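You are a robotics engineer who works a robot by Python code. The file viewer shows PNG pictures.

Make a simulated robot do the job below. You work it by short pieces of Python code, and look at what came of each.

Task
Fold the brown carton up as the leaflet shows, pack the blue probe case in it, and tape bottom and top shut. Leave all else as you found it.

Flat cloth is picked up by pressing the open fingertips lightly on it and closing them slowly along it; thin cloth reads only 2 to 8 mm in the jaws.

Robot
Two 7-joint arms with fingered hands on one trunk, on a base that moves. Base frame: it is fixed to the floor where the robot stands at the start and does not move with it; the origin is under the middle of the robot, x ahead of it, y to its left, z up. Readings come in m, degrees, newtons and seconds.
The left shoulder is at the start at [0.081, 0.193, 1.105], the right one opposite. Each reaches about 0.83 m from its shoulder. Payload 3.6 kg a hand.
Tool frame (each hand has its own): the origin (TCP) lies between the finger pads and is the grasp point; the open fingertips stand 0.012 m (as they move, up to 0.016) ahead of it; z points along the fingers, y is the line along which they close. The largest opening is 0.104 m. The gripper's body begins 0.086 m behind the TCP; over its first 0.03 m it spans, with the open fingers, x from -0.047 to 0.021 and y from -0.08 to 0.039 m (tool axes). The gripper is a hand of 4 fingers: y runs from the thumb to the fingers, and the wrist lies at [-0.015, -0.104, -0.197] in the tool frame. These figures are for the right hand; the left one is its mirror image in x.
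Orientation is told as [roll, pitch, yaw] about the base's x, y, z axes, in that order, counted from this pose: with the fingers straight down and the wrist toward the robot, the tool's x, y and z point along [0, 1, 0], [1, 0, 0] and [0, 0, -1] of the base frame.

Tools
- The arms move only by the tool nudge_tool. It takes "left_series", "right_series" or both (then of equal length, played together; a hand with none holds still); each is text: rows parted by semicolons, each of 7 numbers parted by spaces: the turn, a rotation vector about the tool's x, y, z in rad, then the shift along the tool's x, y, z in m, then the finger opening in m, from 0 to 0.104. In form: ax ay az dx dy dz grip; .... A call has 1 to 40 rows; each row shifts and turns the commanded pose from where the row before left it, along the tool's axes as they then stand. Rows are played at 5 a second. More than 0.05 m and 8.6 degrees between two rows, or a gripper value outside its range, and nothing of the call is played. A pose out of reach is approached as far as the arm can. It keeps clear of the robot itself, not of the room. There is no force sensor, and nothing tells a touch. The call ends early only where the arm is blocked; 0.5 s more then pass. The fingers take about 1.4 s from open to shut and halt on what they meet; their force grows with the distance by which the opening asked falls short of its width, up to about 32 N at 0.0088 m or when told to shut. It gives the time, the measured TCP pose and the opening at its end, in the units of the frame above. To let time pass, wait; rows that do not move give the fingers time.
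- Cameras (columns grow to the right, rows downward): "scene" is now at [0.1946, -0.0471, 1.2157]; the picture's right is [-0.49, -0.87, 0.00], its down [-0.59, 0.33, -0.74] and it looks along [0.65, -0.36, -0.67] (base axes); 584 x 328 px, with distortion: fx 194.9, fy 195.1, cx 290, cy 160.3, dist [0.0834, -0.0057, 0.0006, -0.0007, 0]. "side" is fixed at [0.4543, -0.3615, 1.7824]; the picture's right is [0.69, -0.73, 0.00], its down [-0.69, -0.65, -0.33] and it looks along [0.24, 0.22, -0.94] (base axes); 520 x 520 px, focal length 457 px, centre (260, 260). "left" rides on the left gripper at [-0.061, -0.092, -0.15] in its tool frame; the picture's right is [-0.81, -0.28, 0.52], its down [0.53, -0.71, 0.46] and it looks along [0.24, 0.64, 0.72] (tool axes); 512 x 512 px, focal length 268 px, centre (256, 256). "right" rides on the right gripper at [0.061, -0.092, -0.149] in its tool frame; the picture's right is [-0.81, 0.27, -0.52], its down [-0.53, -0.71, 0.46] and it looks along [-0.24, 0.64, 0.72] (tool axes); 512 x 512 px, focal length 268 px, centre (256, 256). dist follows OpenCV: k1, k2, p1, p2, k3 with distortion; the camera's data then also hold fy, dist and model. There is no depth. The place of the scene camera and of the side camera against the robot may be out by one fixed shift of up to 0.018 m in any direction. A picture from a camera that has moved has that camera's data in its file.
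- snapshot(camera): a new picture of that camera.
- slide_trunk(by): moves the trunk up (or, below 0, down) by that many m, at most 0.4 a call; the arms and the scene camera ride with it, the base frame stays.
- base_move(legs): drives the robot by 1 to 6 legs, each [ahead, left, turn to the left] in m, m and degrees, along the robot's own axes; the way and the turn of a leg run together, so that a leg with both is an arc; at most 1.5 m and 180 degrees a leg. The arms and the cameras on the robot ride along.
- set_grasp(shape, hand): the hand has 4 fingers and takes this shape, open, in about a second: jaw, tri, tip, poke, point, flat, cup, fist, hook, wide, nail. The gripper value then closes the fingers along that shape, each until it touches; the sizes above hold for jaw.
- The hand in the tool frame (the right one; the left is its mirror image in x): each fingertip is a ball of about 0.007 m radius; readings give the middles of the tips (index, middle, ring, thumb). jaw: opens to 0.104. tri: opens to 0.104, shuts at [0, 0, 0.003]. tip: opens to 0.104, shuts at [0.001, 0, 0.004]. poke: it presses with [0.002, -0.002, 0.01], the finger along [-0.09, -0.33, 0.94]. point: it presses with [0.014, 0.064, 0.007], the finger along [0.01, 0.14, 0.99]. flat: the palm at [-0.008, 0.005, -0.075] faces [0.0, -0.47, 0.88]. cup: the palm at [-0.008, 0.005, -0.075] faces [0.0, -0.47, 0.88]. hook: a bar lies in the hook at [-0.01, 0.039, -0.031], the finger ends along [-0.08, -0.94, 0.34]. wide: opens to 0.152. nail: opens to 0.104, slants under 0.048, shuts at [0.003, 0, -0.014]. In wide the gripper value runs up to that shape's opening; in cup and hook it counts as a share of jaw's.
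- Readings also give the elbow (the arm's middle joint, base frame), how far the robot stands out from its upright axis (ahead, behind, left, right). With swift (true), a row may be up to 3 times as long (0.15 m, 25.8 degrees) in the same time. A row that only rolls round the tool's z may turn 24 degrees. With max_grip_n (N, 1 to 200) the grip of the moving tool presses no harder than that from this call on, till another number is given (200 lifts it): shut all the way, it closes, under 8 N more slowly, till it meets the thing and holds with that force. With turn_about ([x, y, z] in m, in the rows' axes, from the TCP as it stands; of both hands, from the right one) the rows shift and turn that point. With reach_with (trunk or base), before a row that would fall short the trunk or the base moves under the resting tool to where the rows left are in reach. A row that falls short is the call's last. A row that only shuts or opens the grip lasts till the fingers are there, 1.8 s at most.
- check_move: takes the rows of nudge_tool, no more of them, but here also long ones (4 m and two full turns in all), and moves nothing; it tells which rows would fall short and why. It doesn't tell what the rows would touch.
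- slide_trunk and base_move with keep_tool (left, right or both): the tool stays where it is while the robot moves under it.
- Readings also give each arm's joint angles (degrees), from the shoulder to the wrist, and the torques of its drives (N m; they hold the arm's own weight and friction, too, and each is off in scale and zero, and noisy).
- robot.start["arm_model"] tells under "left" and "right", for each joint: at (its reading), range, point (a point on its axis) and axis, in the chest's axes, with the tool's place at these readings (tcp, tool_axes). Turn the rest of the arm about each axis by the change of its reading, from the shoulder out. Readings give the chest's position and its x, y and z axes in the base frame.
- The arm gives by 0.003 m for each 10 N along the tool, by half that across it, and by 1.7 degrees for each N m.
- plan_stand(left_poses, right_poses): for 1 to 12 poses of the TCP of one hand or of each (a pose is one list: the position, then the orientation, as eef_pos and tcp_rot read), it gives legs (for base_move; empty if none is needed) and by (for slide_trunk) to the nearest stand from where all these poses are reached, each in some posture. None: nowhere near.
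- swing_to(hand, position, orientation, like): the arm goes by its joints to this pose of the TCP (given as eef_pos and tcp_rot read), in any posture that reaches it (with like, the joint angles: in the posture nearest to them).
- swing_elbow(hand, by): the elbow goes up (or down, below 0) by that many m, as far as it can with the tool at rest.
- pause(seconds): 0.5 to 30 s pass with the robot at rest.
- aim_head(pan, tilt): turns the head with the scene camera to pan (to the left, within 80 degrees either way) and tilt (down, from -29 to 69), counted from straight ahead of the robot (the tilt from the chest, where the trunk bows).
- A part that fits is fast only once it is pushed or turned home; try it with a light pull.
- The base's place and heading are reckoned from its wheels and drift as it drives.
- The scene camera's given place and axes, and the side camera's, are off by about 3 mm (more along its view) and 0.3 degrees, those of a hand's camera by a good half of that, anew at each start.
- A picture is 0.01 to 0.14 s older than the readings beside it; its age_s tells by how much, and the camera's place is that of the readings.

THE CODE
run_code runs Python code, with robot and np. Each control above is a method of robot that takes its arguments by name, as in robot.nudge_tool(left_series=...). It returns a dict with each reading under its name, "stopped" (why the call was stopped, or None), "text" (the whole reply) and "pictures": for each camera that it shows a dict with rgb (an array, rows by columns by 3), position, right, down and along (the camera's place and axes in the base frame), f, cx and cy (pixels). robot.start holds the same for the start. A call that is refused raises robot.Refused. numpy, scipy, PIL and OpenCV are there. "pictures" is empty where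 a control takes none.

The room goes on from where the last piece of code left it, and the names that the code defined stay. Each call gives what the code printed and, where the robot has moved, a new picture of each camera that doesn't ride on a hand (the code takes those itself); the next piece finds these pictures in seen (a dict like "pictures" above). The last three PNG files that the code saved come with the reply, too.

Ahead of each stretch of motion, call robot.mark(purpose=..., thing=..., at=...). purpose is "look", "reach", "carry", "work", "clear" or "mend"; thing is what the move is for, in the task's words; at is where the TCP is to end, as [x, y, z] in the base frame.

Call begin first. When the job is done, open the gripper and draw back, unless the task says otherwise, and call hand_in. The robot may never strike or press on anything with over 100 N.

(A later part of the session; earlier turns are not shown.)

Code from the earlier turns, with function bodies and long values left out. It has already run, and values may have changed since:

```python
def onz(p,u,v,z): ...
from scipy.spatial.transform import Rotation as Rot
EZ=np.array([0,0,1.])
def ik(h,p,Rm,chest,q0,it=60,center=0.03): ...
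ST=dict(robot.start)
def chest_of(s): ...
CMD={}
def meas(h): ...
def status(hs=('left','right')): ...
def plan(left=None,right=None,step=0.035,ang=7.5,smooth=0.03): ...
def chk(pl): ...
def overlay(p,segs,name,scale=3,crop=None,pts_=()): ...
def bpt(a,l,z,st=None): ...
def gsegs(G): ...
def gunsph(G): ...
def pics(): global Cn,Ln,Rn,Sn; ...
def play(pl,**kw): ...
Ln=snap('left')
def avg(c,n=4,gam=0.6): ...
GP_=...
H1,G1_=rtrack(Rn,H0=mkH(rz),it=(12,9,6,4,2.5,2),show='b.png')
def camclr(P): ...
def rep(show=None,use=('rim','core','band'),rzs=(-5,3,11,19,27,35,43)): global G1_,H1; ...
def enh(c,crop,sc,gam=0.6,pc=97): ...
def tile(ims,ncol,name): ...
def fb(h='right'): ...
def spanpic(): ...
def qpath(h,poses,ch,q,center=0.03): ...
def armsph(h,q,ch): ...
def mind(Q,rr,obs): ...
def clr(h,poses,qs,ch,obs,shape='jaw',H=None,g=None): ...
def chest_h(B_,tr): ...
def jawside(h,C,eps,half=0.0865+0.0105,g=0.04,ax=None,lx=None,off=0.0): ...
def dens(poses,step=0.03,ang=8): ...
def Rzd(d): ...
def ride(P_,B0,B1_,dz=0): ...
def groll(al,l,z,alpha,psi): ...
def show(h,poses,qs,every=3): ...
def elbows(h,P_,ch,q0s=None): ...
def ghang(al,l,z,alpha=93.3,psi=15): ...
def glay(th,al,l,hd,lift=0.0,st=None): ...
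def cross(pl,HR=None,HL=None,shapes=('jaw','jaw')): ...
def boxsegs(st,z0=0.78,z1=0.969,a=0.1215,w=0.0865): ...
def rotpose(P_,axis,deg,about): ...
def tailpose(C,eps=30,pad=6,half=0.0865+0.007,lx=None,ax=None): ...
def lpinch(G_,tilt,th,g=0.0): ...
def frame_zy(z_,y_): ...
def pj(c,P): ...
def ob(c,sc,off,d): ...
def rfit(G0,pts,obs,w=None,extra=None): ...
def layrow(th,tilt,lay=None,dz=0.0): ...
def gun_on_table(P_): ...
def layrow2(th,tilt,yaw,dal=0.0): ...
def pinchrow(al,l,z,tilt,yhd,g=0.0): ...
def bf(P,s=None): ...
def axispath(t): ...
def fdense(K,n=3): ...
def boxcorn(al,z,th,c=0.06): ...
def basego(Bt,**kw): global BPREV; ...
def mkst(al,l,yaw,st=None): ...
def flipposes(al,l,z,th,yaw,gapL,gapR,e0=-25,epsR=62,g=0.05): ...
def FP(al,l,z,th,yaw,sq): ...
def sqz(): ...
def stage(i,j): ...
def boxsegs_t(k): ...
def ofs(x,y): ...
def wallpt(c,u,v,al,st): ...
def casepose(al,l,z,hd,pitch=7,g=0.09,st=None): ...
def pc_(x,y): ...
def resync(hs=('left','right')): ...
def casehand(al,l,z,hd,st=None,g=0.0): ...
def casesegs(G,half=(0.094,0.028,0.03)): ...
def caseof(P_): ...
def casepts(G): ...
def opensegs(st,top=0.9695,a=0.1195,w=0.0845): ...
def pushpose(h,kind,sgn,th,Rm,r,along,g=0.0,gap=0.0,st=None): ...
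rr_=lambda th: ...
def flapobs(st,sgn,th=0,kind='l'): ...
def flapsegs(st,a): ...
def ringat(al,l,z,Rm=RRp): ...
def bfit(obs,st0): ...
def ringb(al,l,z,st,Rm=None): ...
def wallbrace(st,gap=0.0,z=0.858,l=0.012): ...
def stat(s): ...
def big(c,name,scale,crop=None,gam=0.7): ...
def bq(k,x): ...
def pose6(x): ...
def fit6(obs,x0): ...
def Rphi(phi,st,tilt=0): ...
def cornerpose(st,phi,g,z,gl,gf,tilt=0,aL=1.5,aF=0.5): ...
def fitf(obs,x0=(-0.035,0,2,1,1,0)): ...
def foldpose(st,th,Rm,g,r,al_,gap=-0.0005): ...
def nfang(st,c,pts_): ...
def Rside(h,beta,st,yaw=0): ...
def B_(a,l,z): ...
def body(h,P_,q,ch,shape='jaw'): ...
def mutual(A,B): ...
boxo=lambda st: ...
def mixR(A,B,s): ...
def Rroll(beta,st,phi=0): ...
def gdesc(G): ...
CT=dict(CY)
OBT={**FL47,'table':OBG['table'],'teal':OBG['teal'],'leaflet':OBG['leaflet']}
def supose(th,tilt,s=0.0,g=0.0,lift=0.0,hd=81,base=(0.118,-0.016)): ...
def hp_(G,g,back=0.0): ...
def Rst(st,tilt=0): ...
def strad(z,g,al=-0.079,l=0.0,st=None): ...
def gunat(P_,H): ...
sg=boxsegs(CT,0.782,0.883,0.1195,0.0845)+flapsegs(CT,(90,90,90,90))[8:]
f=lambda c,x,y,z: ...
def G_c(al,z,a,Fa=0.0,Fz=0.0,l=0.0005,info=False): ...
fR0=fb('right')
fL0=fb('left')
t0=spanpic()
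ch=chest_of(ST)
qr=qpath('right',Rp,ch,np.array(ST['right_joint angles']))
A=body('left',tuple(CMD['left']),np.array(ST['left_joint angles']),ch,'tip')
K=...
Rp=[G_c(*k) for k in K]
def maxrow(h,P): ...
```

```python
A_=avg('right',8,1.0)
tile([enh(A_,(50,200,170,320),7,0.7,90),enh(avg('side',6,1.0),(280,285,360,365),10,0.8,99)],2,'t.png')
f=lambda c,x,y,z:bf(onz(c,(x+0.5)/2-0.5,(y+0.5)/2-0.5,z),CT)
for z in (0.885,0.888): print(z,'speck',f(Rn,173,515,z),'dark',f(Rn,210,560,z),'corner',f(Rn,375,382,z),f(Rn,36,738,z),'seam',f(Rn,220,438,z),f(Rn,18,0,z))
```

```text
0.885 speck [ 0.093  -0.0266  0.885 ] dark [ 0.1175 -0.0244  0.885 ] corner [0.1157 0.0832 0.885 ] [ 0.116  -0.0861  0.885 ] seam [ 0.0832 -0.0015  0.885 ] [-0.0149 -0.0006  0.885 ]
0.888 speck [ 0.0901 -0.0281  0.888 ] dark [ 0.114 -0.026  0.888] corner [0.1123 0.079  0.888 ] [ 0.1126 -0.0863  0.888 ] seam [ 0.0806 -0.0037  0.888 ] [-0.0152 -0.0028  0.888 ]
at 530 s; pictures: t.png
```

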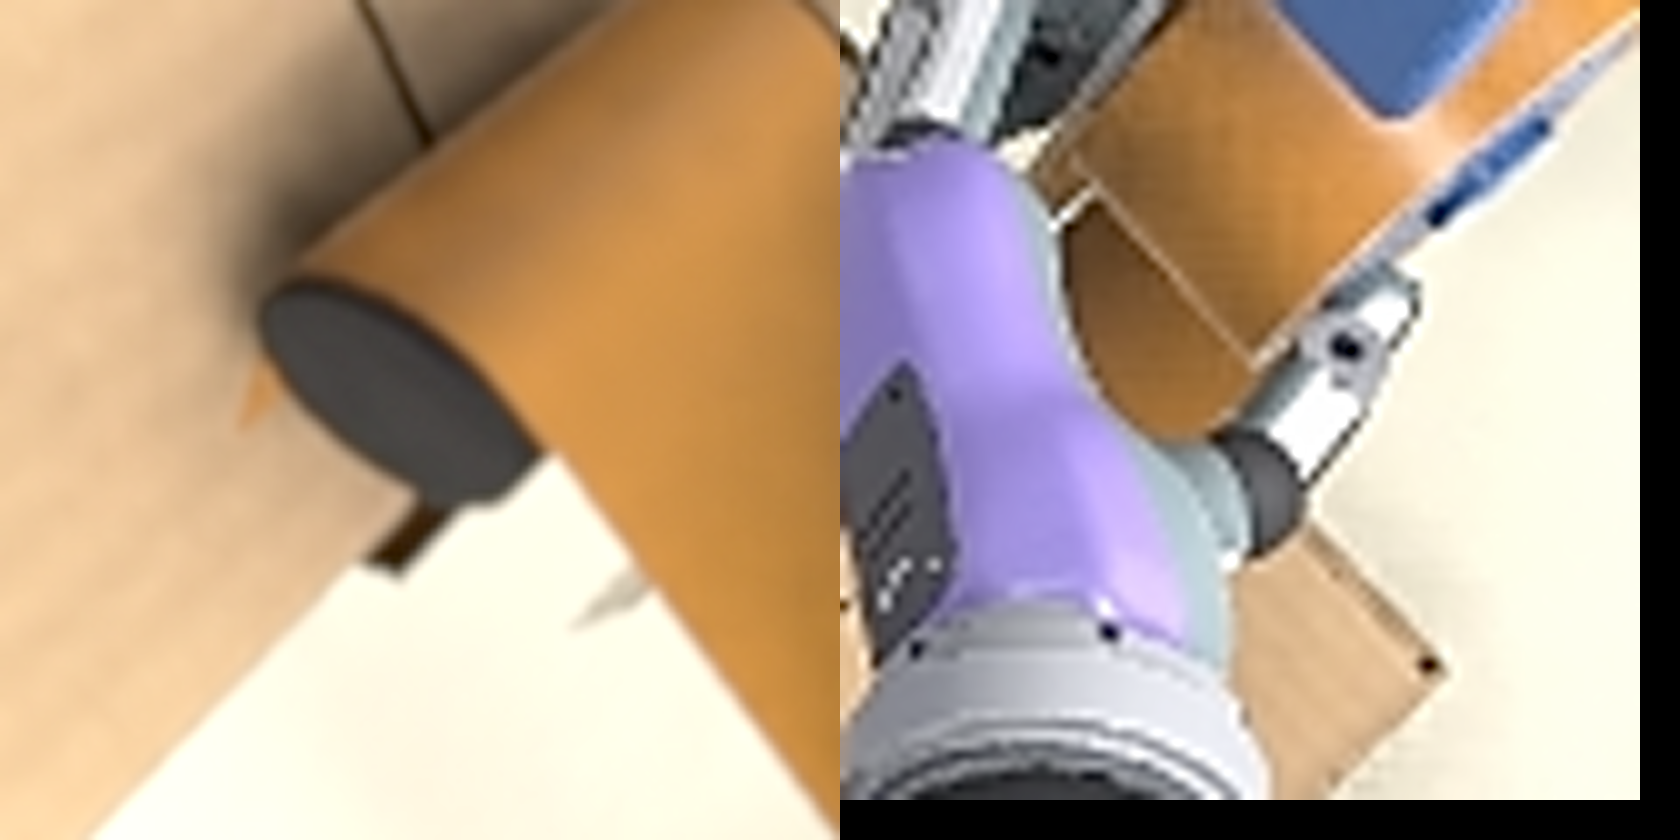

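```python
def standb(al,l,hd,st):
    p_=bpt(al,l,0,st); return np.array([p_[0],p_[1],np.degrees(np.arctan2(st['R'][1,0],st['R'][0,0]))+hd])
ZT2=0.8995
def keysall():
    return [(0.10,ZT2,85),(0.115,ZT2,73),(0.05,ZT2,72),(-0.03,ZT2,70),(-0.11,ZT2,66),(-0.14,0.895,50),(-0.134,0.865,42),(-0.134,0.84,42),(-0.134,0.82,53)]
qR=np.array(ST['right_joint angles']); qL=np.array(ST['left_joint angles'])
for sb in [(-0.575,0.14,-20.5),(-0.56,0.14,-20.5),(-0.56,0.16,-15)]:
    Bs=standb(*sb,CT); chS=chest_h(Bs,0.04)
    for d0 in (-5,8):
        GP_['d0']=d0
        PP=[tuple(CMD['right'])]+[G_c(*k) for k in keysall()]; q=qpath('right',PP,chS,qR)
        print(sb,d0,[(int(x[2]) if x[1]<0.002 else 'X') for x in q],clr('right',PP,q,chS,{'box':boxo(CT),'table':OBT['table'],'teal':OBT['teal']},g=0.05))
    PL_=[tuple(CMD['left']),strad(0.89,0.0,al=0.03),strad(0.89,0.0,al=0.06)]; q=qpath('left',PL_,chS,qL); print('  left',[(int(x[2]) if x[1]<0.002 else 'X') for x in q])
GP_['d0']=5.0
show('right',PP,qpath('right',PP,chest_h(standb(-0.575,0.14,-20.5,CT),0.04),qR),1)
```

```text
(-0.575, 0.14, -20.5) -5 [31, 33, 37, 48, 27, 8, 3, 11, 15, 14] {('hand', 'box'): (0.034, 9)}
(-0.575, 0.14, -20.5) 8 [31, 37, 40, 48, 28, 11, 10, 20, 24, 21] {('hand', 'box'): (0.034, 9)}
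  left [43, 46, 43]
(-0.56, 0.14, -20.5) -5 [34, 36, 40, 45, 24, 5, 0, 9, 13, 11] {('hand', 'box'): (0.034, 9)}
(-0.56, 0.14, -20.5) 8 [34, 40, 44, 44, 24, 8, 7, 18, 22, 19] {('hand', 'box'): (0.034, 9)}
  left [39, 47, 44]
(-0.56, 0.16, -15) -5 [45, 46, 50, 40, 20, 2, 'X', 7, 11, 9] {('hand', 'box'): (0.034, 9)}
(-0.56, 0.16, -15) 8 [45, 50, 54, 39, 21, 5, 5, 16, 21, 17] {('hand', 'box'): (0.034, 9)}
  left [47, 41, 36]
right 0 [ 0.096 -0.003  0.982] e 0.000 m 31 [100   8 -61  60  84 -41 -99] el [-0.32 -0.23  1.06] wr [-0.06 -0.12  1.1 ]
right 1 [ 0.085 -0.004  0.988] e 0.000 m 37 [  94   15  -63   72   79  -27 -102] el [-0.34 -0.26  1.03] wr [-0.09 -0.12  1.07]
right 2 [ 0.081 -0.004  0.99 ] e 0.000 m 40 [  91   17  -66   75   85  -14 -114] el [-0.35 -0.27  1.01] wr [-0.11 -0.12  1.03]
right 3 [ 0.015 -0.01   0.99 ] e 0.000 m 48 [ 85  27 -65  96  50 -16 -80] el [-0.4  -0.31  0.99] wr [-0.17 -0.13  1.03]
right 4 [-0.068 -0.018  0.99 ] e 0.000 m 28 [ 71  34 -56 116  34 -22 -71] el [-0.46 -0.33  0.95] wr [-0.26 -0.13  1.02]
right 5 [-0.154 -0.025  0.99 ] e 0.000 m 11 [ 55  42 -50 133  20 -23 -67] el [-0.53 -0.35  0.93] wr [-0.34 -0.14  1.01]
right 6 [-0.208 -0.03   0.98 ] e 0.000 m 10 [ 33  42 -43 134   0  -2 -69] el [-0.62 -0.33  0.91] wr [-0.4  -0.15  0.95]
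right 7 [-0.213 -0.03   0.944] e 0.000 m 20 [ 26  37 -40 124 -11  15 -70] el [-0.64 -0.3   0.88] wr [-0.39 -0.15  0.88]
right 8 [-0.213 -0.03   0.92 ] e 0.000 m 24 [ 24  34 -38 119 -15  19 -68] el [-0.65 -0.28  0.88] wr [-0.39 -0.15  0.86]
right 9 [-0.198 -0.029  0.906] e 0.000 m 21 [ 30  38 -44 122 -14   7 -59] el [-0.63 -0.31  0.89] wr [-0.39 -0.15  0.88]
right 9 [-0.198 -0.029  0.906] e 0.000 m 21 [ 30  38 -44 122 -14   7 -59] el [-0.63 -0.31  0.89] wr [-0.39 -0.15  0.88]
at 530 s; pictures: none, as the robot has not moved
```

```python
B2s=standb(-0.58,0.14,-20.5,CT)
m0={h:meas(h) for h in CMD}
robot.mark(purpose='work',thing='tape on the carton top: along the seam',at=m0['right'][0].tolist())
basego(B2s,keep_tool='both'); status()
for h in CMD: print(h,np.round((meas(h)[0]-m0[h][0])*1000,1))
rep(rzs=(-2,3,8,13,18)); print(bf(G1_['p'],CT))
overlay(Rn,sg+gsegs(G1_),'r.png',scale=2); overlay(Ln,sg,'l.png',scale=2)
```

```text
None [ -0.0317  -0.1098 -24.4   ] [ -0.0295  -0.1158 -24.9765]
left pos [ 0.4578 -0.2924  0.8967] rpy [ -0.4   0.  -94.2] err mm [-2.4 -2.6  8.1] deg [ 0.1  0.2 -0. ] gap 0.0392
   q [110.7, 41.3, -86.2, 100.3, 91.3, -52.6, -13.7] tau [7.41, 1.56, -1.16, 0.62, -0.71, -1.11, -0.24]
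right pos [ 0.6677 -0.3071  0.9801] rpy [-59.6   3.9  86.8] err mm [ 1.3 -2.5 -2.3] deg [-0.4  0.2  0.2] gap 0.041
   q [105.2, 9.4, -68.3, 58.7, 91.2, -37.8, -100.4] tau [23.6, -1.97, 10.33, 2.58, 0.42, 1.8, -0.09]
t 536.0 base [-0.0317, -0.1098, -24.4] chest [0.019, -0.1384, 1.1513] [0.7876, -0.3589, -0.5009]
left [-0.8  1.6  1.6]
right [-1.4  6.   0.1]
F left [-2.   1.  19.1] right [-1.2 -0.3 -3.6] err mm L [-2.  -2.9  8.1] R [ 1.7 -2.2 -2.3] gap 0.041 t 536.0
trk n {'rim': 37, 'core': 35, 'band': 14} rot(h,b,z) vs HE [-2.3  2.6  8.1] tcp in gun [ 0.0821  0.0254 -0.0008]
    roller [ 0.0581 -0.0033  0.9026] alpha 98.3 yaw 3.8 roll -1.4
[0.0929 0.0033 0.9026]
at 536 s; pictures: scene, side, r.png, l.png
```

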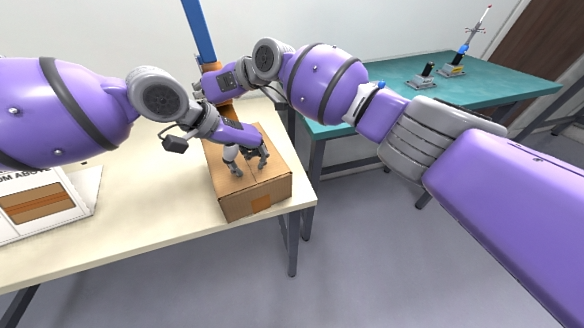

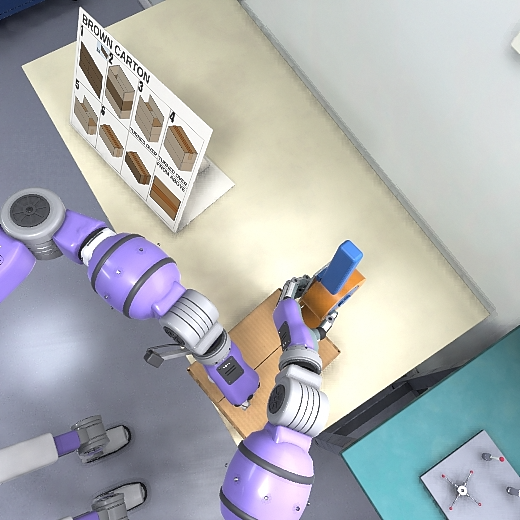

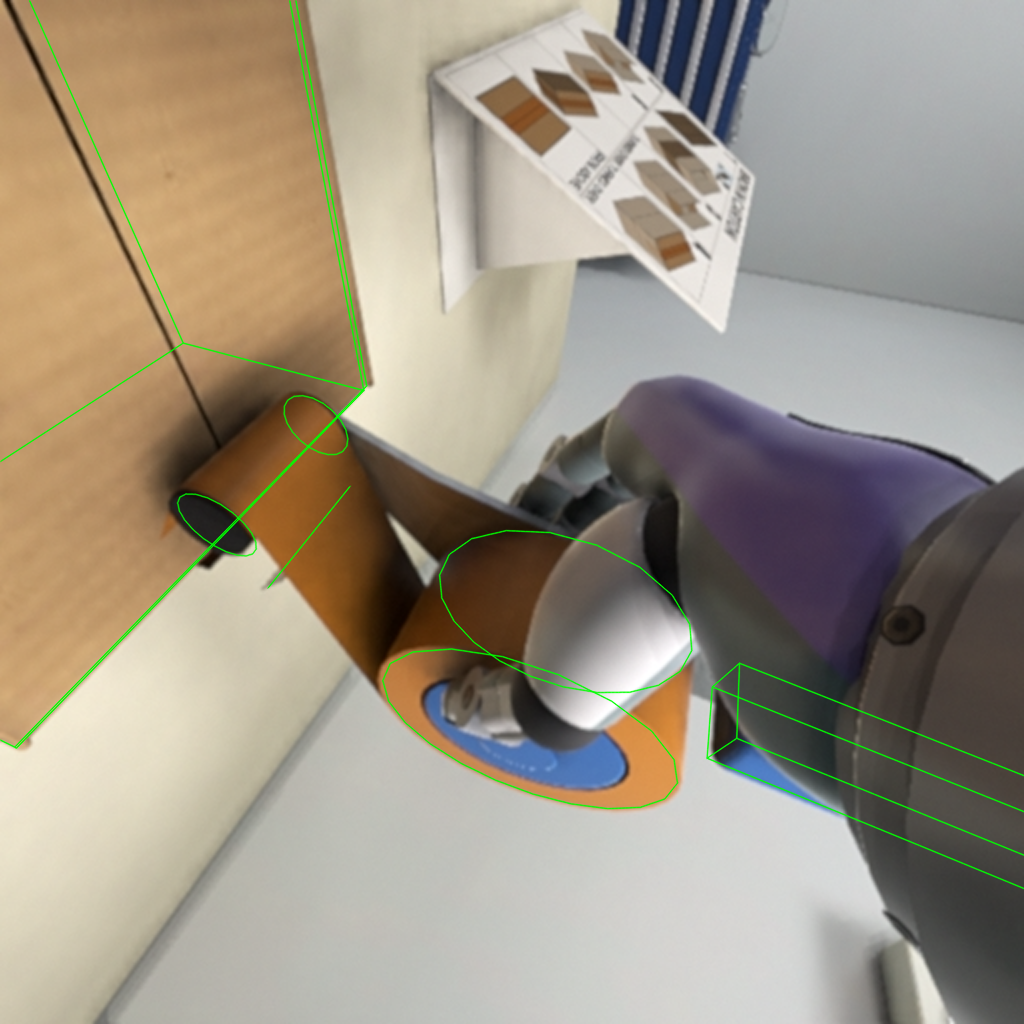

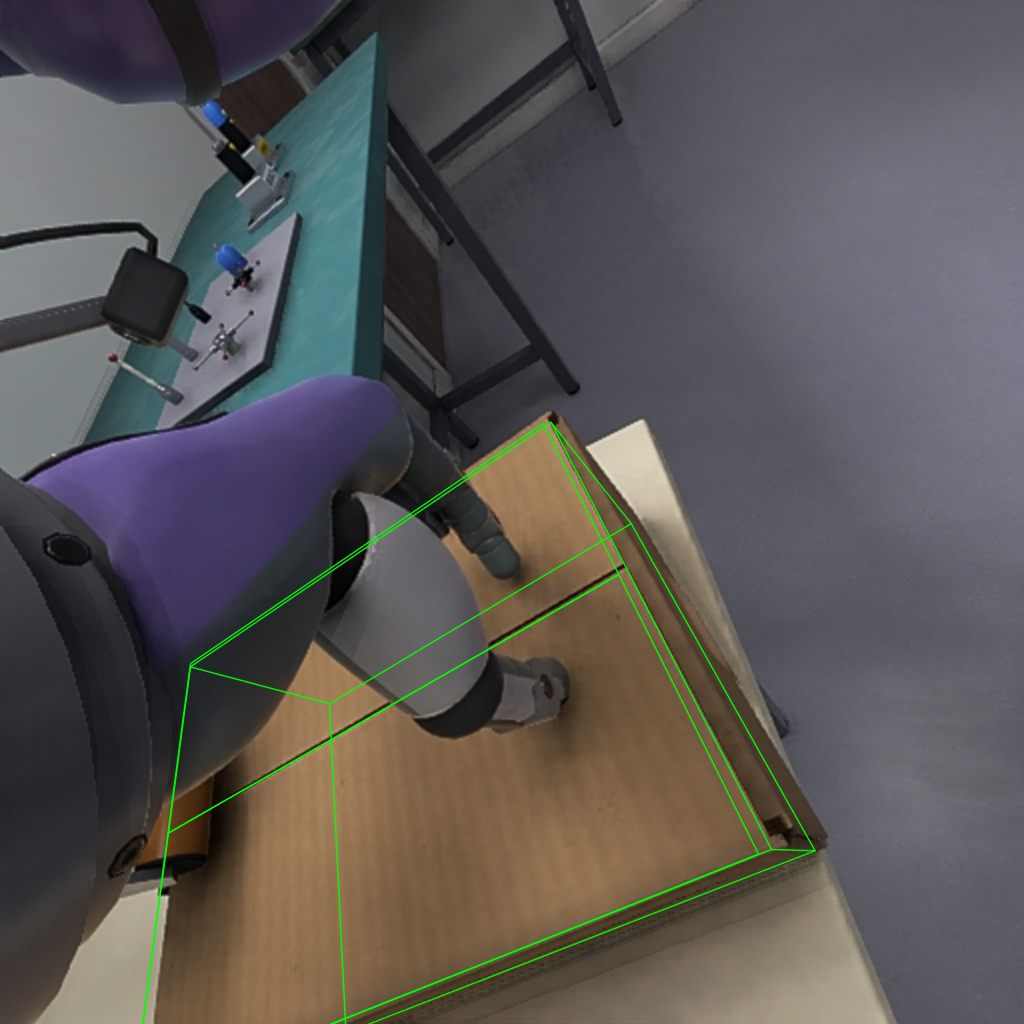

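```python
f=lambda c,x,y,z,st=None:bf(onz(c,(x+0.5)/2-0.5,(y+0.5)/2-0.5,z),CT if st is None else st)
for z in (0.885,0.887): print(z,'R corner',f(Rn,371,384,z),f(Rn,31,745,z),'seam',f(Rn,218,445,z),f(Rn,8,0,z))
print('L',f(Ln,623,566,0.885),f(Ln,219,803,0.885),f(Ln,553,415,0.883),f(Ln,783,833,0.883))
GP_['d0']=6.0; GP_.update(piv=np.array([0.0835,0.027,-0.001]),rh=-2.5,rb=3.5)
ch=chest_of(ST); qR=np.array(ST['right_joint angles']); qL=np.array(ST['left_joint angles'])
def Ltilt(al,tl,z=0.887,g=0.046):
    Rm=Rot.from_rotvec(-CT['R'][:,1]*np.radians(tl)).as_matrix()@Rst(CT); return (bpt(al,0.001,z,CT)+np.array([0.002,0.002,0]),Rm,g)
for al_l,tl in [(-0.079,0),(-0.079,20),(-0.1,0),(-0.1,25)]:
    PL_=Ltilt(al_l,tl,0.895); A=body('left',PL_,ik('left',PL_[0],PL_[1],ch,qL)[0],ch,'tip'); row=[]
    for al,a in [(0.113,90),(0.113,83),(0.113,76),(0.07,90),(0.07,83),(0.07,76),(0.05,83)]:
        P_=G_c(al,ZT2,a,0,7); row.append(round(mutual(A,body('right',(P_[0],P_[1],0.05),ik('right',P_[0],P_[1],ch,qR)[0],ch)),3))
    print(al_l,tl,row)
print('now',mutual(body('left',(meas('left')[0],meas('left')[1],0.04),qL,ch,'tip'),body('right',(meas('right')[0],meas('right')[1],0.05),qR,ch)))
```

```text
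0.885 R corner [0.1176 0.088  0.885 ] [ 0.1202 -0.0827  0.885 ] seam [0.0875 0.0028 0.885 ] [-0.0137  0.0026  0.885 ]
0.887 R corner [0.1153 0.0852 0.887 ] [ 0.1179 -0.0828  0.887 ] seam [0.0857 0.0014 0.887 ] [-0.0139  0.0011  0.887 ]
L [-0.1191 -0.0021  0.885 ] [ 0.0832 -0.0005  0.885 ] [-0.1218 -0.0877  0.883 ] [-0.1238  0.0824  0.883 ]
-0.079 0 [0.039, 0.024, 0.01, 0.012, -0.002, -0.017, -0.016]
-0.079 20 [0.058, 0.043, 0.028, 0.031, 0.017, 0.005, 0.007]
-0.1 0 [0.053, 0.037, 0.021, 0.027, 0.014, 0.002, -0.001]
-0.1 25 [0.071, 0.059, 0.045, 0.05, 0.034, 0.019, 0.022]
now 0.04933276688036077
at 536 s; pictures: none, as the robot has not moved
```

```python
CT=mkst(0.0,0.0015,0.6,CT); ZT2=0.8985
L0=tuple(CMD['left']); ay=CT['R'][:,1]; aa=CT['R'][:,0]
piv=L0[0]+L0[1]@np.array([-0.001,0,0.0035])
def Lt(t):
    Rq=Rot.from_rotvec(-ay*np.radians(t)).as_matrix(); return (piv+Rq@(L0[0]-piv)-aa*0.007*np.radians(t),Rq@L0[1],L0[2])
K=[(0.096,0.9015,94,0,0),(0.101,0.9015,89,0,0),(0.107,0.9012,84,0,0),(0.112,0.900,80,0,1),(0.113,ZT2,79,0,5),(0.113,ZT2,79,0,8)]
Rp=[G_c(*k,l=0) for k in K]; Lp=[Lt(t) for t in (7,14,21,28,28,28)]
print(maxrow('right',Rp),bf(Rp[0][0],CT),bf(CMD['right'][0],CT),np.round(CT['R'].T@Lp[-1][1],2))
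ql=qpath('left',Lp,ch,qL); qr=qpath('right',Rp,ch,qR)
print([round(mutual(body('left',a,x[0],ch,'tip'),body('right',(b[0],b[1],0.05),y[0],ch)),3) for a,x,b,y in zip(Lp,ql,Rp,qr)],min(x[2] for x in ql),min(x[2] for x in qr))
fR1=fb('right')
if chk({'left':Lp,'right':Rp}):
    robot.mark(purpose='work',thing='tape on the carton top: along the seam',at=Rp[-1][0].tolist())
    r=play({'left':Lp,'right':Rp})
    rep(rzs=(-2,3,8,13,18)); print(bf(G1_['p'],CT),fb('right')-fR1)
    sg=boxsegs(CT,0.782,0.883,0.1195,0.0845)[::3]
    overlay(Rn,gsegs(G1_),'r.png',scale=2); big(Ln,'l.png',2)
```

```text
(np.float64(4.6594984766153775), np.float64(0.0048746369873185)) [ 0.127  -0.001   0.9843] [0.1286 0.0032 0.9824] [[ 0.88 -0.01  0.47]
 [-0.01 -1.   -0.  ]
 [ 0.47 -0.   -0.88]]
[0.06, 0.057, 0.056, 0.055, 0.052, 0.05] 23.418236595183657 31.908119595770827
check 6 rows: every row is in reach
left fingertips at the last pose, as now bent (base frame): [[0.452, -0.317, 0.892], [0.438, -0.288, 0.942], [0.449, -0.286, 0.957], [0.455, -0.267, 0.893]]
right fingertips at the last pose, as now bent (base frame): [[0.665, -0.279, 0.971], [0.668, -0.278, 0.989], [0.669, -0.278, 1.005], [0.663, -0.34, 0.983]]
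F left [ 0.  -0.1  4.3] right [-2.7 -1.2  5.1] err mm L [-2.1 -2.5  8.2] R [ 2.7 -2.9  1.4] gap 0.0414 t 537.5
trk n {'rim': 39, 'core': 35, 'band': 14} rot(h,b,z) vs HE [-2.   2.2 11. ] tcp in gun [ 0.0832  0.0265 -0.0017]
    roller [ 0.0746 -0.0075  0.8984] alpha 82.2 yaw 5.8 roll -1.6
[ 0.109  -0.0049  0.8984] [-1.5 -0.9  8.7]
at 538 s; pictures: scene, side, r.png, l.png
```

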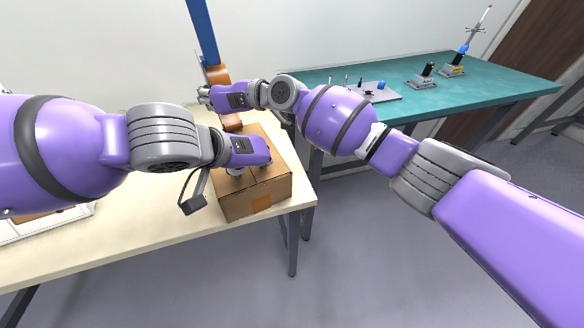

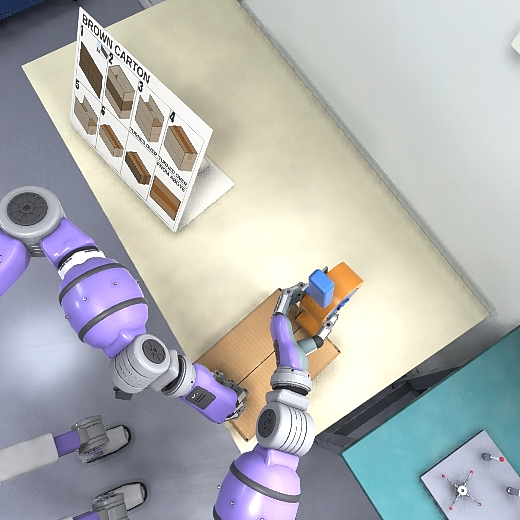

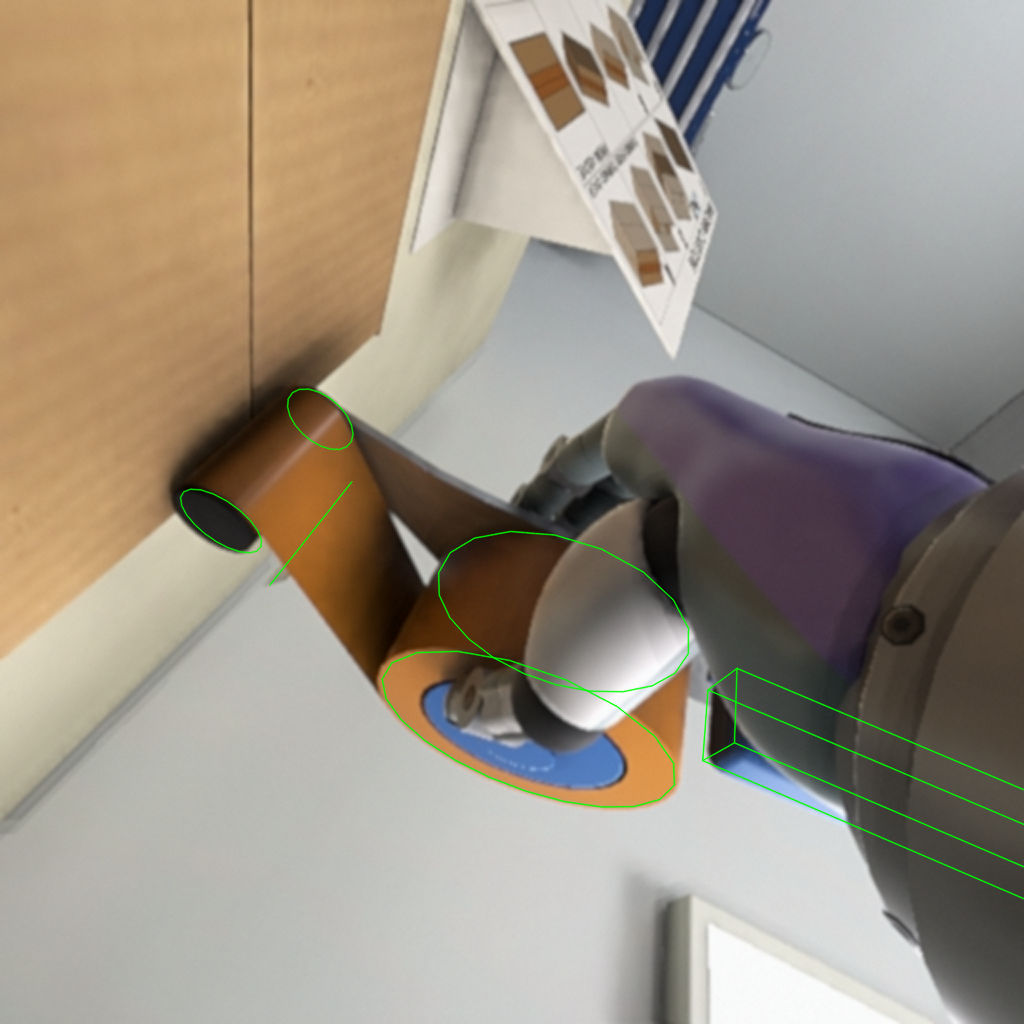

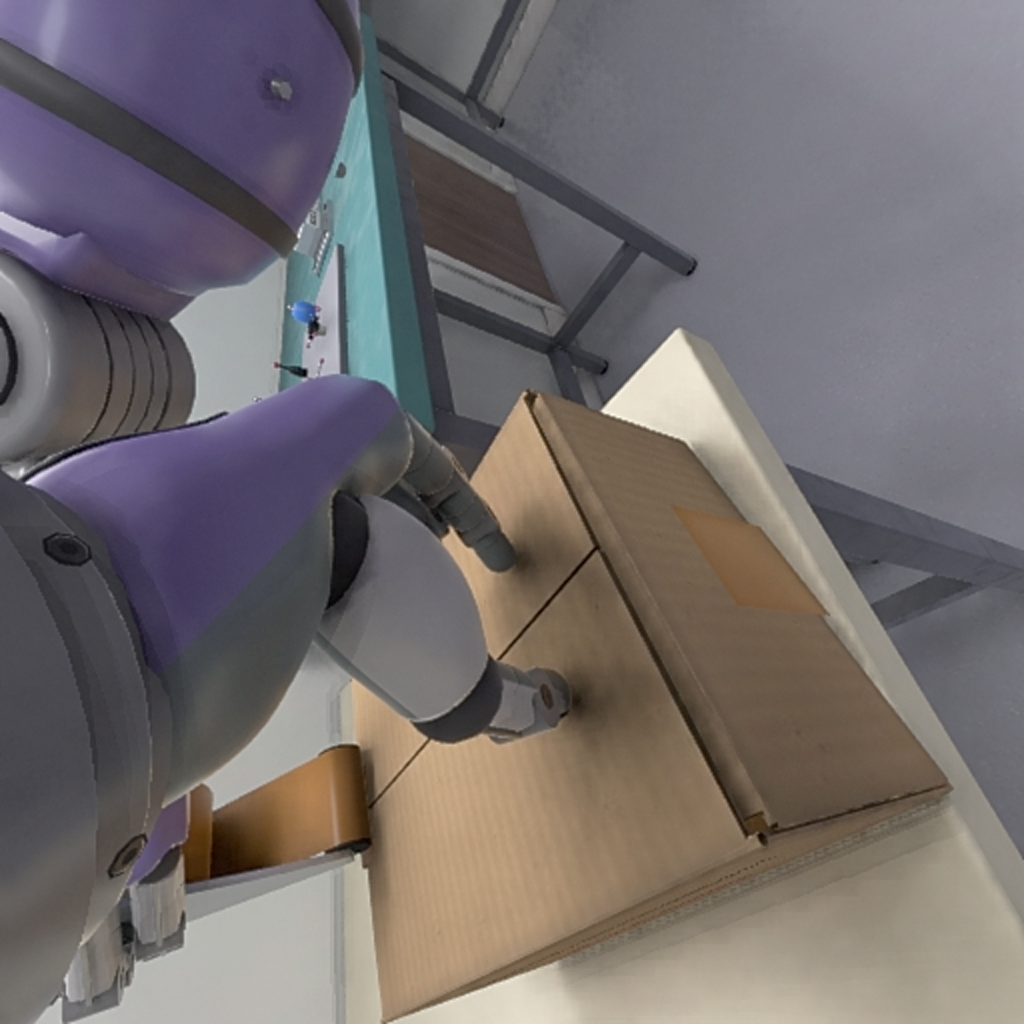

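```python
GP_['d0']=8.3
print(bf(G_c(0.109,ZT2,82.2,-0.5,8.7,l=0,info=True)[0],CT),bf(CMD['right'][0],CT))
K=[(0.102,ZT2,80.5,0.5,8.5,0.001),(0.093,ZT2,79,0.8,8.5,0.002),(0.083,ZT2,78,0.8,8.5,0.003),(0.073,ZT2,78,0.8,8.5,0.004),(0.063,ZT2,78,0.8,8.5,0.004)]
Rp=[G_c(*k) for k in K]; qr=qpath('right',Rp,ch,np.array(ST['right_joint angles'])); A=body('left',(meas('left')[0],meas('left')[1],0.04),np.array(ST['left_joint angles']),ch,'tip')
mm=[round(mutual(A,body('right',(b[0],b[1],0.05),y[0],ch)),3) for b,y in zip(Rp,qr)]; print(mm,clr('right',Rp,qr,ch,{'box':boxo(CT)},g=0.05))
if min(mm)>0.012 and chk({'right':Rp}):
    robot.mark(purpose='work',thing='tape on the carton top: along the seam',at=Rp[-1][0].tolist())
    r=play({'right':Rp})
    rep(rzs=(-2,3,8,13,18)); print(bf(G1_['p'],CT),fb('right')-fR1)
    overlay(Rn,gsegs(G1_),'r.png',scale=2); big(Ln,'l.png',2)
```

```text
M 0.20 de 11.8
[ 0.1228 -0.001   0.9819] [ 0.1218 -0.001   0.983 ]
[0.04, 0.03, 0.02, 0.013, 0.007] {('hand', 'box'): (0.055, 2)}
at 538 s; pictures: none, as the robot has not moved
```

```python
K=[(0.101,ZT2,81,0.5,8,0.001),(0.091,ZT2,80,0.8,8,0.002),(0.081,ZT2,80,0.8,8,0.003),(0.071,ZT2,80,0.8,8,0.004)]
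Rp=[G_c(*k) for k in K]; qr=qpath('right',Rp,ch,np.array(ST['right_joint angles']))
mm=[round(mutual(A,body('right',(b[0],b[1],0.05),y[0],ch)),3) for b,y in zip(Rp,qr)]; print(mm)
if min(mm)>0.012 and chk({'right':Rp}):
    robot.mark(purpose='work',thing='tape on the carton top: along the seam',at=Rp[-1][0].tolist())
    r=play({'right':Rp})
    rep(rzs=(-2,3,8,13,18)); print(bf(G1_['p'],CT),fb('right')-fR1)
    overlay(Rn,gsegs(G1_),'r.png',scale=2); big(Ln,'l.png',2)
```

```text
[0.041, 0.031, 0.023, 0.016]
check 4 rows: every row is in reach
right fingertips at the last pose, as now bent (base frame): [[0.625, -0.272, 0.972], [0.628, -0.271, 0.989], [0.629, -0.271, 1.005], [0.623, -0.334, 0.984]]
F left [ 0.6 -0.5  3.4] right [-0.7 -0.4  5.9] err mm L [-2.1 -2.4  8.1] R [ 1.7 -1.5  2.9] gap 0.0414 t 538.8
trk n {'rim': 39, 'core': 34, 'band': 14} rot(h,b,z) vs HE [-1.8  1.9  9.8] tcp in gun [0.0841 0.0266 0.0001]
    roller [ 0.0358 -0.0082  0.8984] alpha 80.3 yaw 5.8 roll -2.0
[ 0.0703 -0.0018  0.8984] [ 0.5 -0.1  9.5]
at 539 s; pictures: scene, side, r.png, l.png
```

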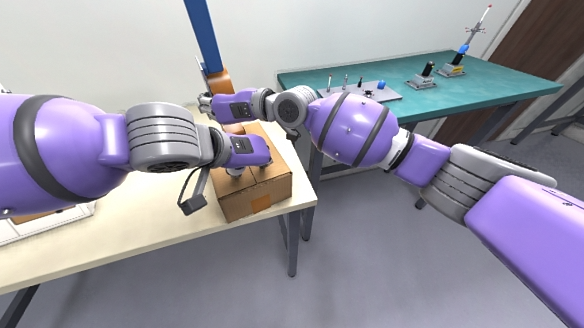

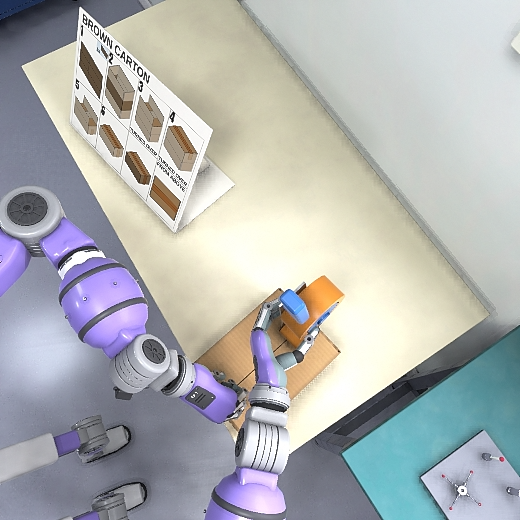

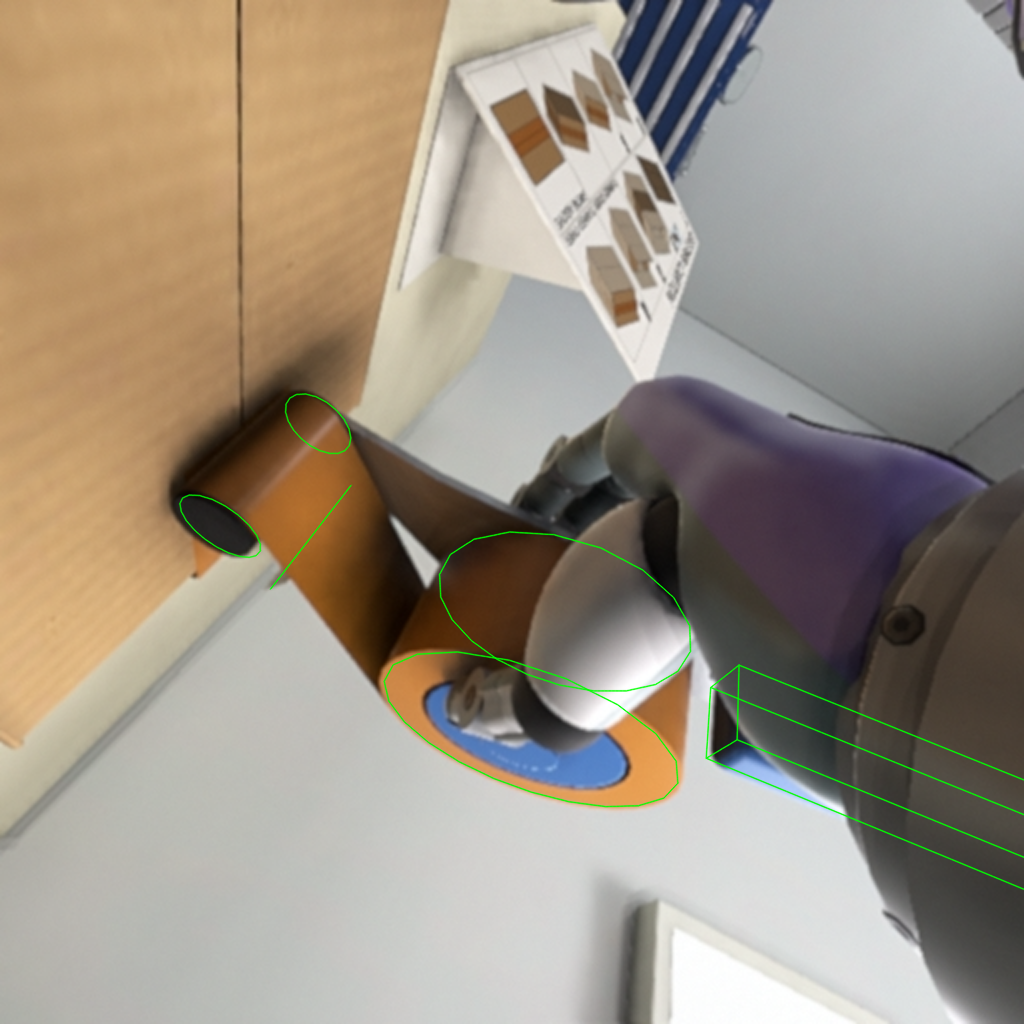

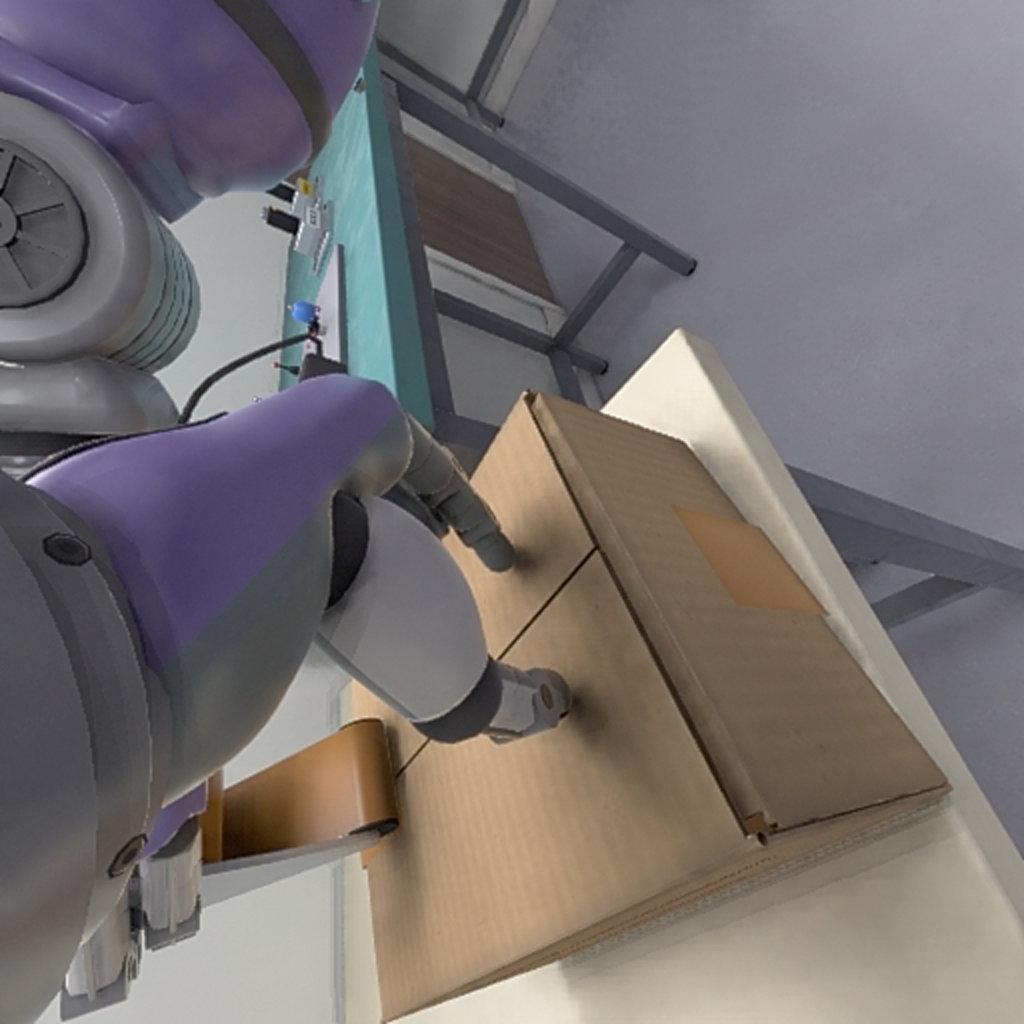

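```python
resync(('left',)); CMD['left'][0]=CMD['left'][0]-EZ*0.001
L0=tuple(CMD['left']); ch=chest_of(ST); qL=np.array(ST['left_joint angles']); qR=np.array(ST['right_joint angles'])
GP_['d0']=7.3
print(bf(G_c(0.0703,ZT2,80.3,0.5,9.5,0.004,info=True)[0],CT),bf(CMD['right'][0],CT))
Rpr=Rot.from_rotvec(-CT['R'][:,1]*np.radians(12)).as_matrix()@Rst(CT,8)
def LB_(a,l,z,Rm,g): return (bpt(a,l,z,CT)+np.array([0.002,0.002,0]),Rm,g)
Wl=[LB_(-0.083,0.012,0.915,L0[1],0.04),LB_(-0.08,0.085,0.93,mixR(L0[1],Rpr,0.2),0.03),LB_(-0.02,0.125,0.935,mixR(L0[1],Rpr,0.6),0.024),LB_(0.03,0.11,0.93,Rpr,0.024)]
La=list(plan(left=Wl,step=0.026,smooth=0.015)['left'])
als=np.linspace(0.07,-0.112,13)[1:]
K=[(a,ZT2,np.interp(a,[-0.112,-0.02,0.03,0.07],[69,72,76,80]),0.8,8.5,0.004) for a in als]
Rp=[tuple(CMD['right'])]*3+[G_c(*k) for k in K]
Lp=La+[La[-1]]*(len(Rp)-len(La))
ql=qpath('left',Lp,ch,qL); qr=qpath('right',Rp,ch,qR)
for k in range(len(Rp)):
    A=body('left',Lp[k],ql[k][0],ch,'tip'); B=body('right',(Rp[k][0],Rp[k][1],0.05),qr[k][0],ch); Gs=gunsph(gunat(Rp[k],H1))
    print(k,bf(Lp[k][0],CT),int(ql[k][2]),mind(*A,{'leaf':OBT['leaflet']}),'mut %.3f gun %.3f'%(mutual(A,B),mutual(A,Gs)),bf(Rp[k][0],CT),mind(*B,{'box':boxo(CT)}),int(qr[k][2]))
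print(chk({'left':Lp,'right':Rp}))
PP=[Rp[-1]]+[G_c(*k) for k in [(-0.128,0.900,58),(-0.138,0.888,46),(-0.134,0.876,36,-6,1),(-0.134,0.846,36,-6,1),(-0.136,0.83,48),(-0.1335,0.82,55,-4)]]
q=qpath('right',PP,ch,qr[-1][0]); show('right',PP,q,1); print(clr('right',PP,q,ch,{'box':boxo(CT),'table':OBT['table']},g=0.05))
```

```text
M 0.09 de 8.9
[0.0809 0.003  0.982 ] [0.0811 0.003  0.9828]
0 [-0.0815  0.0172  0.9135] 21 {'leaf': 0.274} mut 0.017 gun 0.110 [0.0811 0.003  0.9828] {'box': 0.059} 45
1 [-0.0801  0.0401  0.9203] 19 {'leaf': 0.279} mut 0.030 gun 0.110 [0.0811 0.003  0.9828] {'box': 0.059} 45
2 [-0.0791  0.0637  0.9252] 17 {'leaf': 0.285} mut 0.035 gun 0.113 [0.0811 0.003  0.9828] {'box': 0.059} 45
3 [-0.0745  0.0866  0.9297] 17 {'leaf': 0.291} mut 0.025 gun 0.096 [0.0626 0.003  0.9828] {'box': 0.058} 48
4 [-0.0562  0.1017  0.9318] 21 {'leaf': 0.283} mut 0.020 gun 0.068 [0.0451 0.003  0.9831] {'box': 0.055} 49
5 [-0.0362  0.1151  0.9335] 27 {'leaf': 0.261} mut 0.020 gun 0.050 [0.0278 0.003  0.9832] {'box': 0.054} 44
6 [-0.0144  0.1243  0.9343] 33 {'leaf': 0.237} mut 0.029 gun 0.048 [0.0108 0.003  0.9833] {'box': 0.056} 40
7 [0.0089 0.119  0.9323] 42 {'leaf': 0.213} mut 0.032 gun 0.043 [-0.0062  0.003   0.9834] {'box': 0.062} 35
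8 [0.0319 0.1121 0.93  ] 51 {'leaf': 0.188} mut 0.043 gun 0.037 [-0.0232  0.003   0.9834] {'box': 0.07} 31
9 [0.0319 0.1121 0.93  ] 50 {'leaf': 0.188} mut 0.054 gun 0.041 [-0.0391  0.003   0.9834] {'box': 0.081} 28
10 [0.0319 0.1121 0.93  ] 50 {'leaf': 0.188} mut 0.066 gun 0.042 [-0.055   0.003   0.9834] {'box': 0.086} 24
11 [0.0319 0.1121 0.93  ] 50 {'leaf': 0.188} mut 0.078 gun 0.047 [-0.0709  0.003   0.9834] {'box': 0.086} 21
12 [0.0319 0.1121 0.93  ] 50 {'leaf': 0.188} mut 0.091 gun 0.055 [-0.0869  0.003   0.9833] {'box': 0.086} 17
13 [0.0319 0.1121 0.93  ] 50 {'leaf': 0.188} mut 0.105 gun 0.065 [-0.1028  0.003   0.9833] {'box': 0.086} 14
14 [0.0319 0.1121 0.93  ] 50 {'leaf': 0.188} mut 0.119 gun 0.075 [-0.1187  0.003   0.9833] {'box': 0.087} 11
check 15 rows: every row is in reach
left fingertips at the last pose, as now bent (base frame): [[0.575, -0.22, 0.93], [0.576, -0.18, 0.979], [0.591, -0.177, 0.99], [0.581, -0.162, 0.923]]
right fingertips at the last pose, as now bent (base frame): [[0.427, -0.259, 0.974], [0.428, -0.258, 0.99], [0.427, -0.257, 1.007], [0.423, -0.32, 0.986]]
True
right 0 [-0.153 -0.022  0.983] e 0.000 m 11 [ 65  45 -56 132  25 -25 -61] el [-0.51 -0.37  0.96] wr [-0.34 -0.15  1.02]
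right 1 [-0.185 -0.029  0.986] e 0.000 m 8 [ 50  47 -50 135   9 -13 -62] el [-0.57 -0.36  0.93] wr [-0.37 -0.15  0.98]
right 2 [-0.212 -0.031  0.968] e 0.000 m 13 [ 34  43 -43 131  -6   4 -65] el [-0.62 -0.33  0.9 ] wr [-0.39 -0.15  0.92]
right 3 [-0.219 -0.032  0.948] e 0.000 m 27 [ 26  32 -35 117 -17  29 -72] el [-0.64 -0.28  0.87] wr [-0.38 -0.15  0.85]
right 4 [-0.219 -0.032  0.918] e 0.000 m 33 [ 24  29 -34 111 -20  35 -72] el [-0.65 -0.26  0.86] wr [-0.38 -0.15  0.82]
right 5 [-0.207 -0.031  0.912] e 0.000 m 22 [ 29  39 -41 122 -19  12 -56] el [-0.63 -0.31  0.88] wr [-0.39 -0.15  0.87]
right 6 [-0.193 -0.03   0.905] e 0.000 m 24 [ 32  38 -43 119 -20  12 -54] el [-0.62 -0.31  0.88] wr [-0.38 -0.15  0.87]
right 6 [-0.193 -0.03   0.905] e 0.000 m 24 [ 32  38 -43 119 -20  12 -54] el [-0.62 -0.31  0.88] wr [-0.38 -0.15  0.87]
{('hand', 'box'): (0.03, 6)}
at 539 s; pictures: scene, side
```

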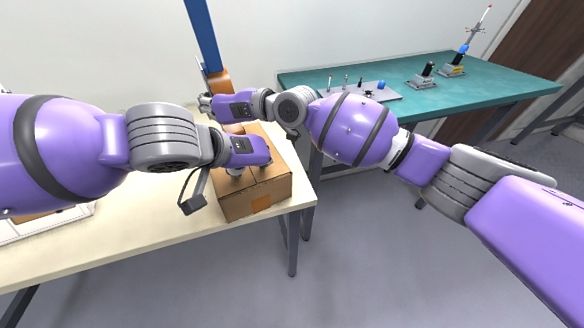

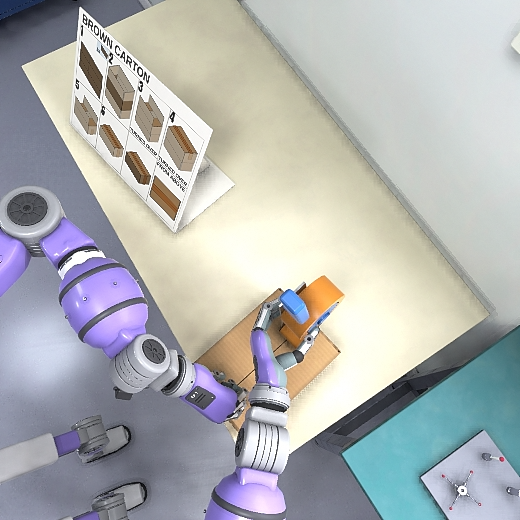

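```python
Wl=[LB_(-0.083,0.012,0.915,L0[1],0.04),LB_(-0.08,0.10,0.93,mixR(L0[1],Rpr,0.2),0.03),LB_(-0.02,0.138,0.935,mixR(L0[1],Rpr,0.6),0.024),LB_(0.03,0.115,0.93,Rpr,0.024)]
La=list(plan(left=Wl,step=0.03,smooth=0.015)['left']); Lp=La+[La[-1]]*(len(Rp)-len(La)); print(len(La))
robot.mark(purpose='work',thing='tape on the carton top: along the seam',at=Rp[-1][0].tolist())
r=play({'left':Lp[:9],'right':Rp[:9]})
rep(rzs=(-2,3,8,13,18)); print(bf(G1_['p'],CT),fb('right')-fR1)
overlay(Rn,gsegs(G1_),'r.png',scale=2); big(Ln,'l.png',2)
```

```text
8
F left [ 0.1  0.3 -0.2] right [-3.3 -2.9  7.6] err mm L [-0.6 -0.3  0.9] R [ 3.6 -1.4  3.1] gap 0.0414 t 541.2
trk n {'rim': 40, 'core': 35, 'band': 14} rot(h,b,z) vs HE [-2.3  3.   9.3] tcp in gun [0.0849 0.027  0.0006]
    roller [-0.0581 -0.0162  0.8975] alpha 75.1 yaw 5.8 roll -0.8
[-0.0239 -0.0006  0.8975] [-2.1 -2.6 11.2]
at 541 s; pictures: scene, side, r.png, l.png
```

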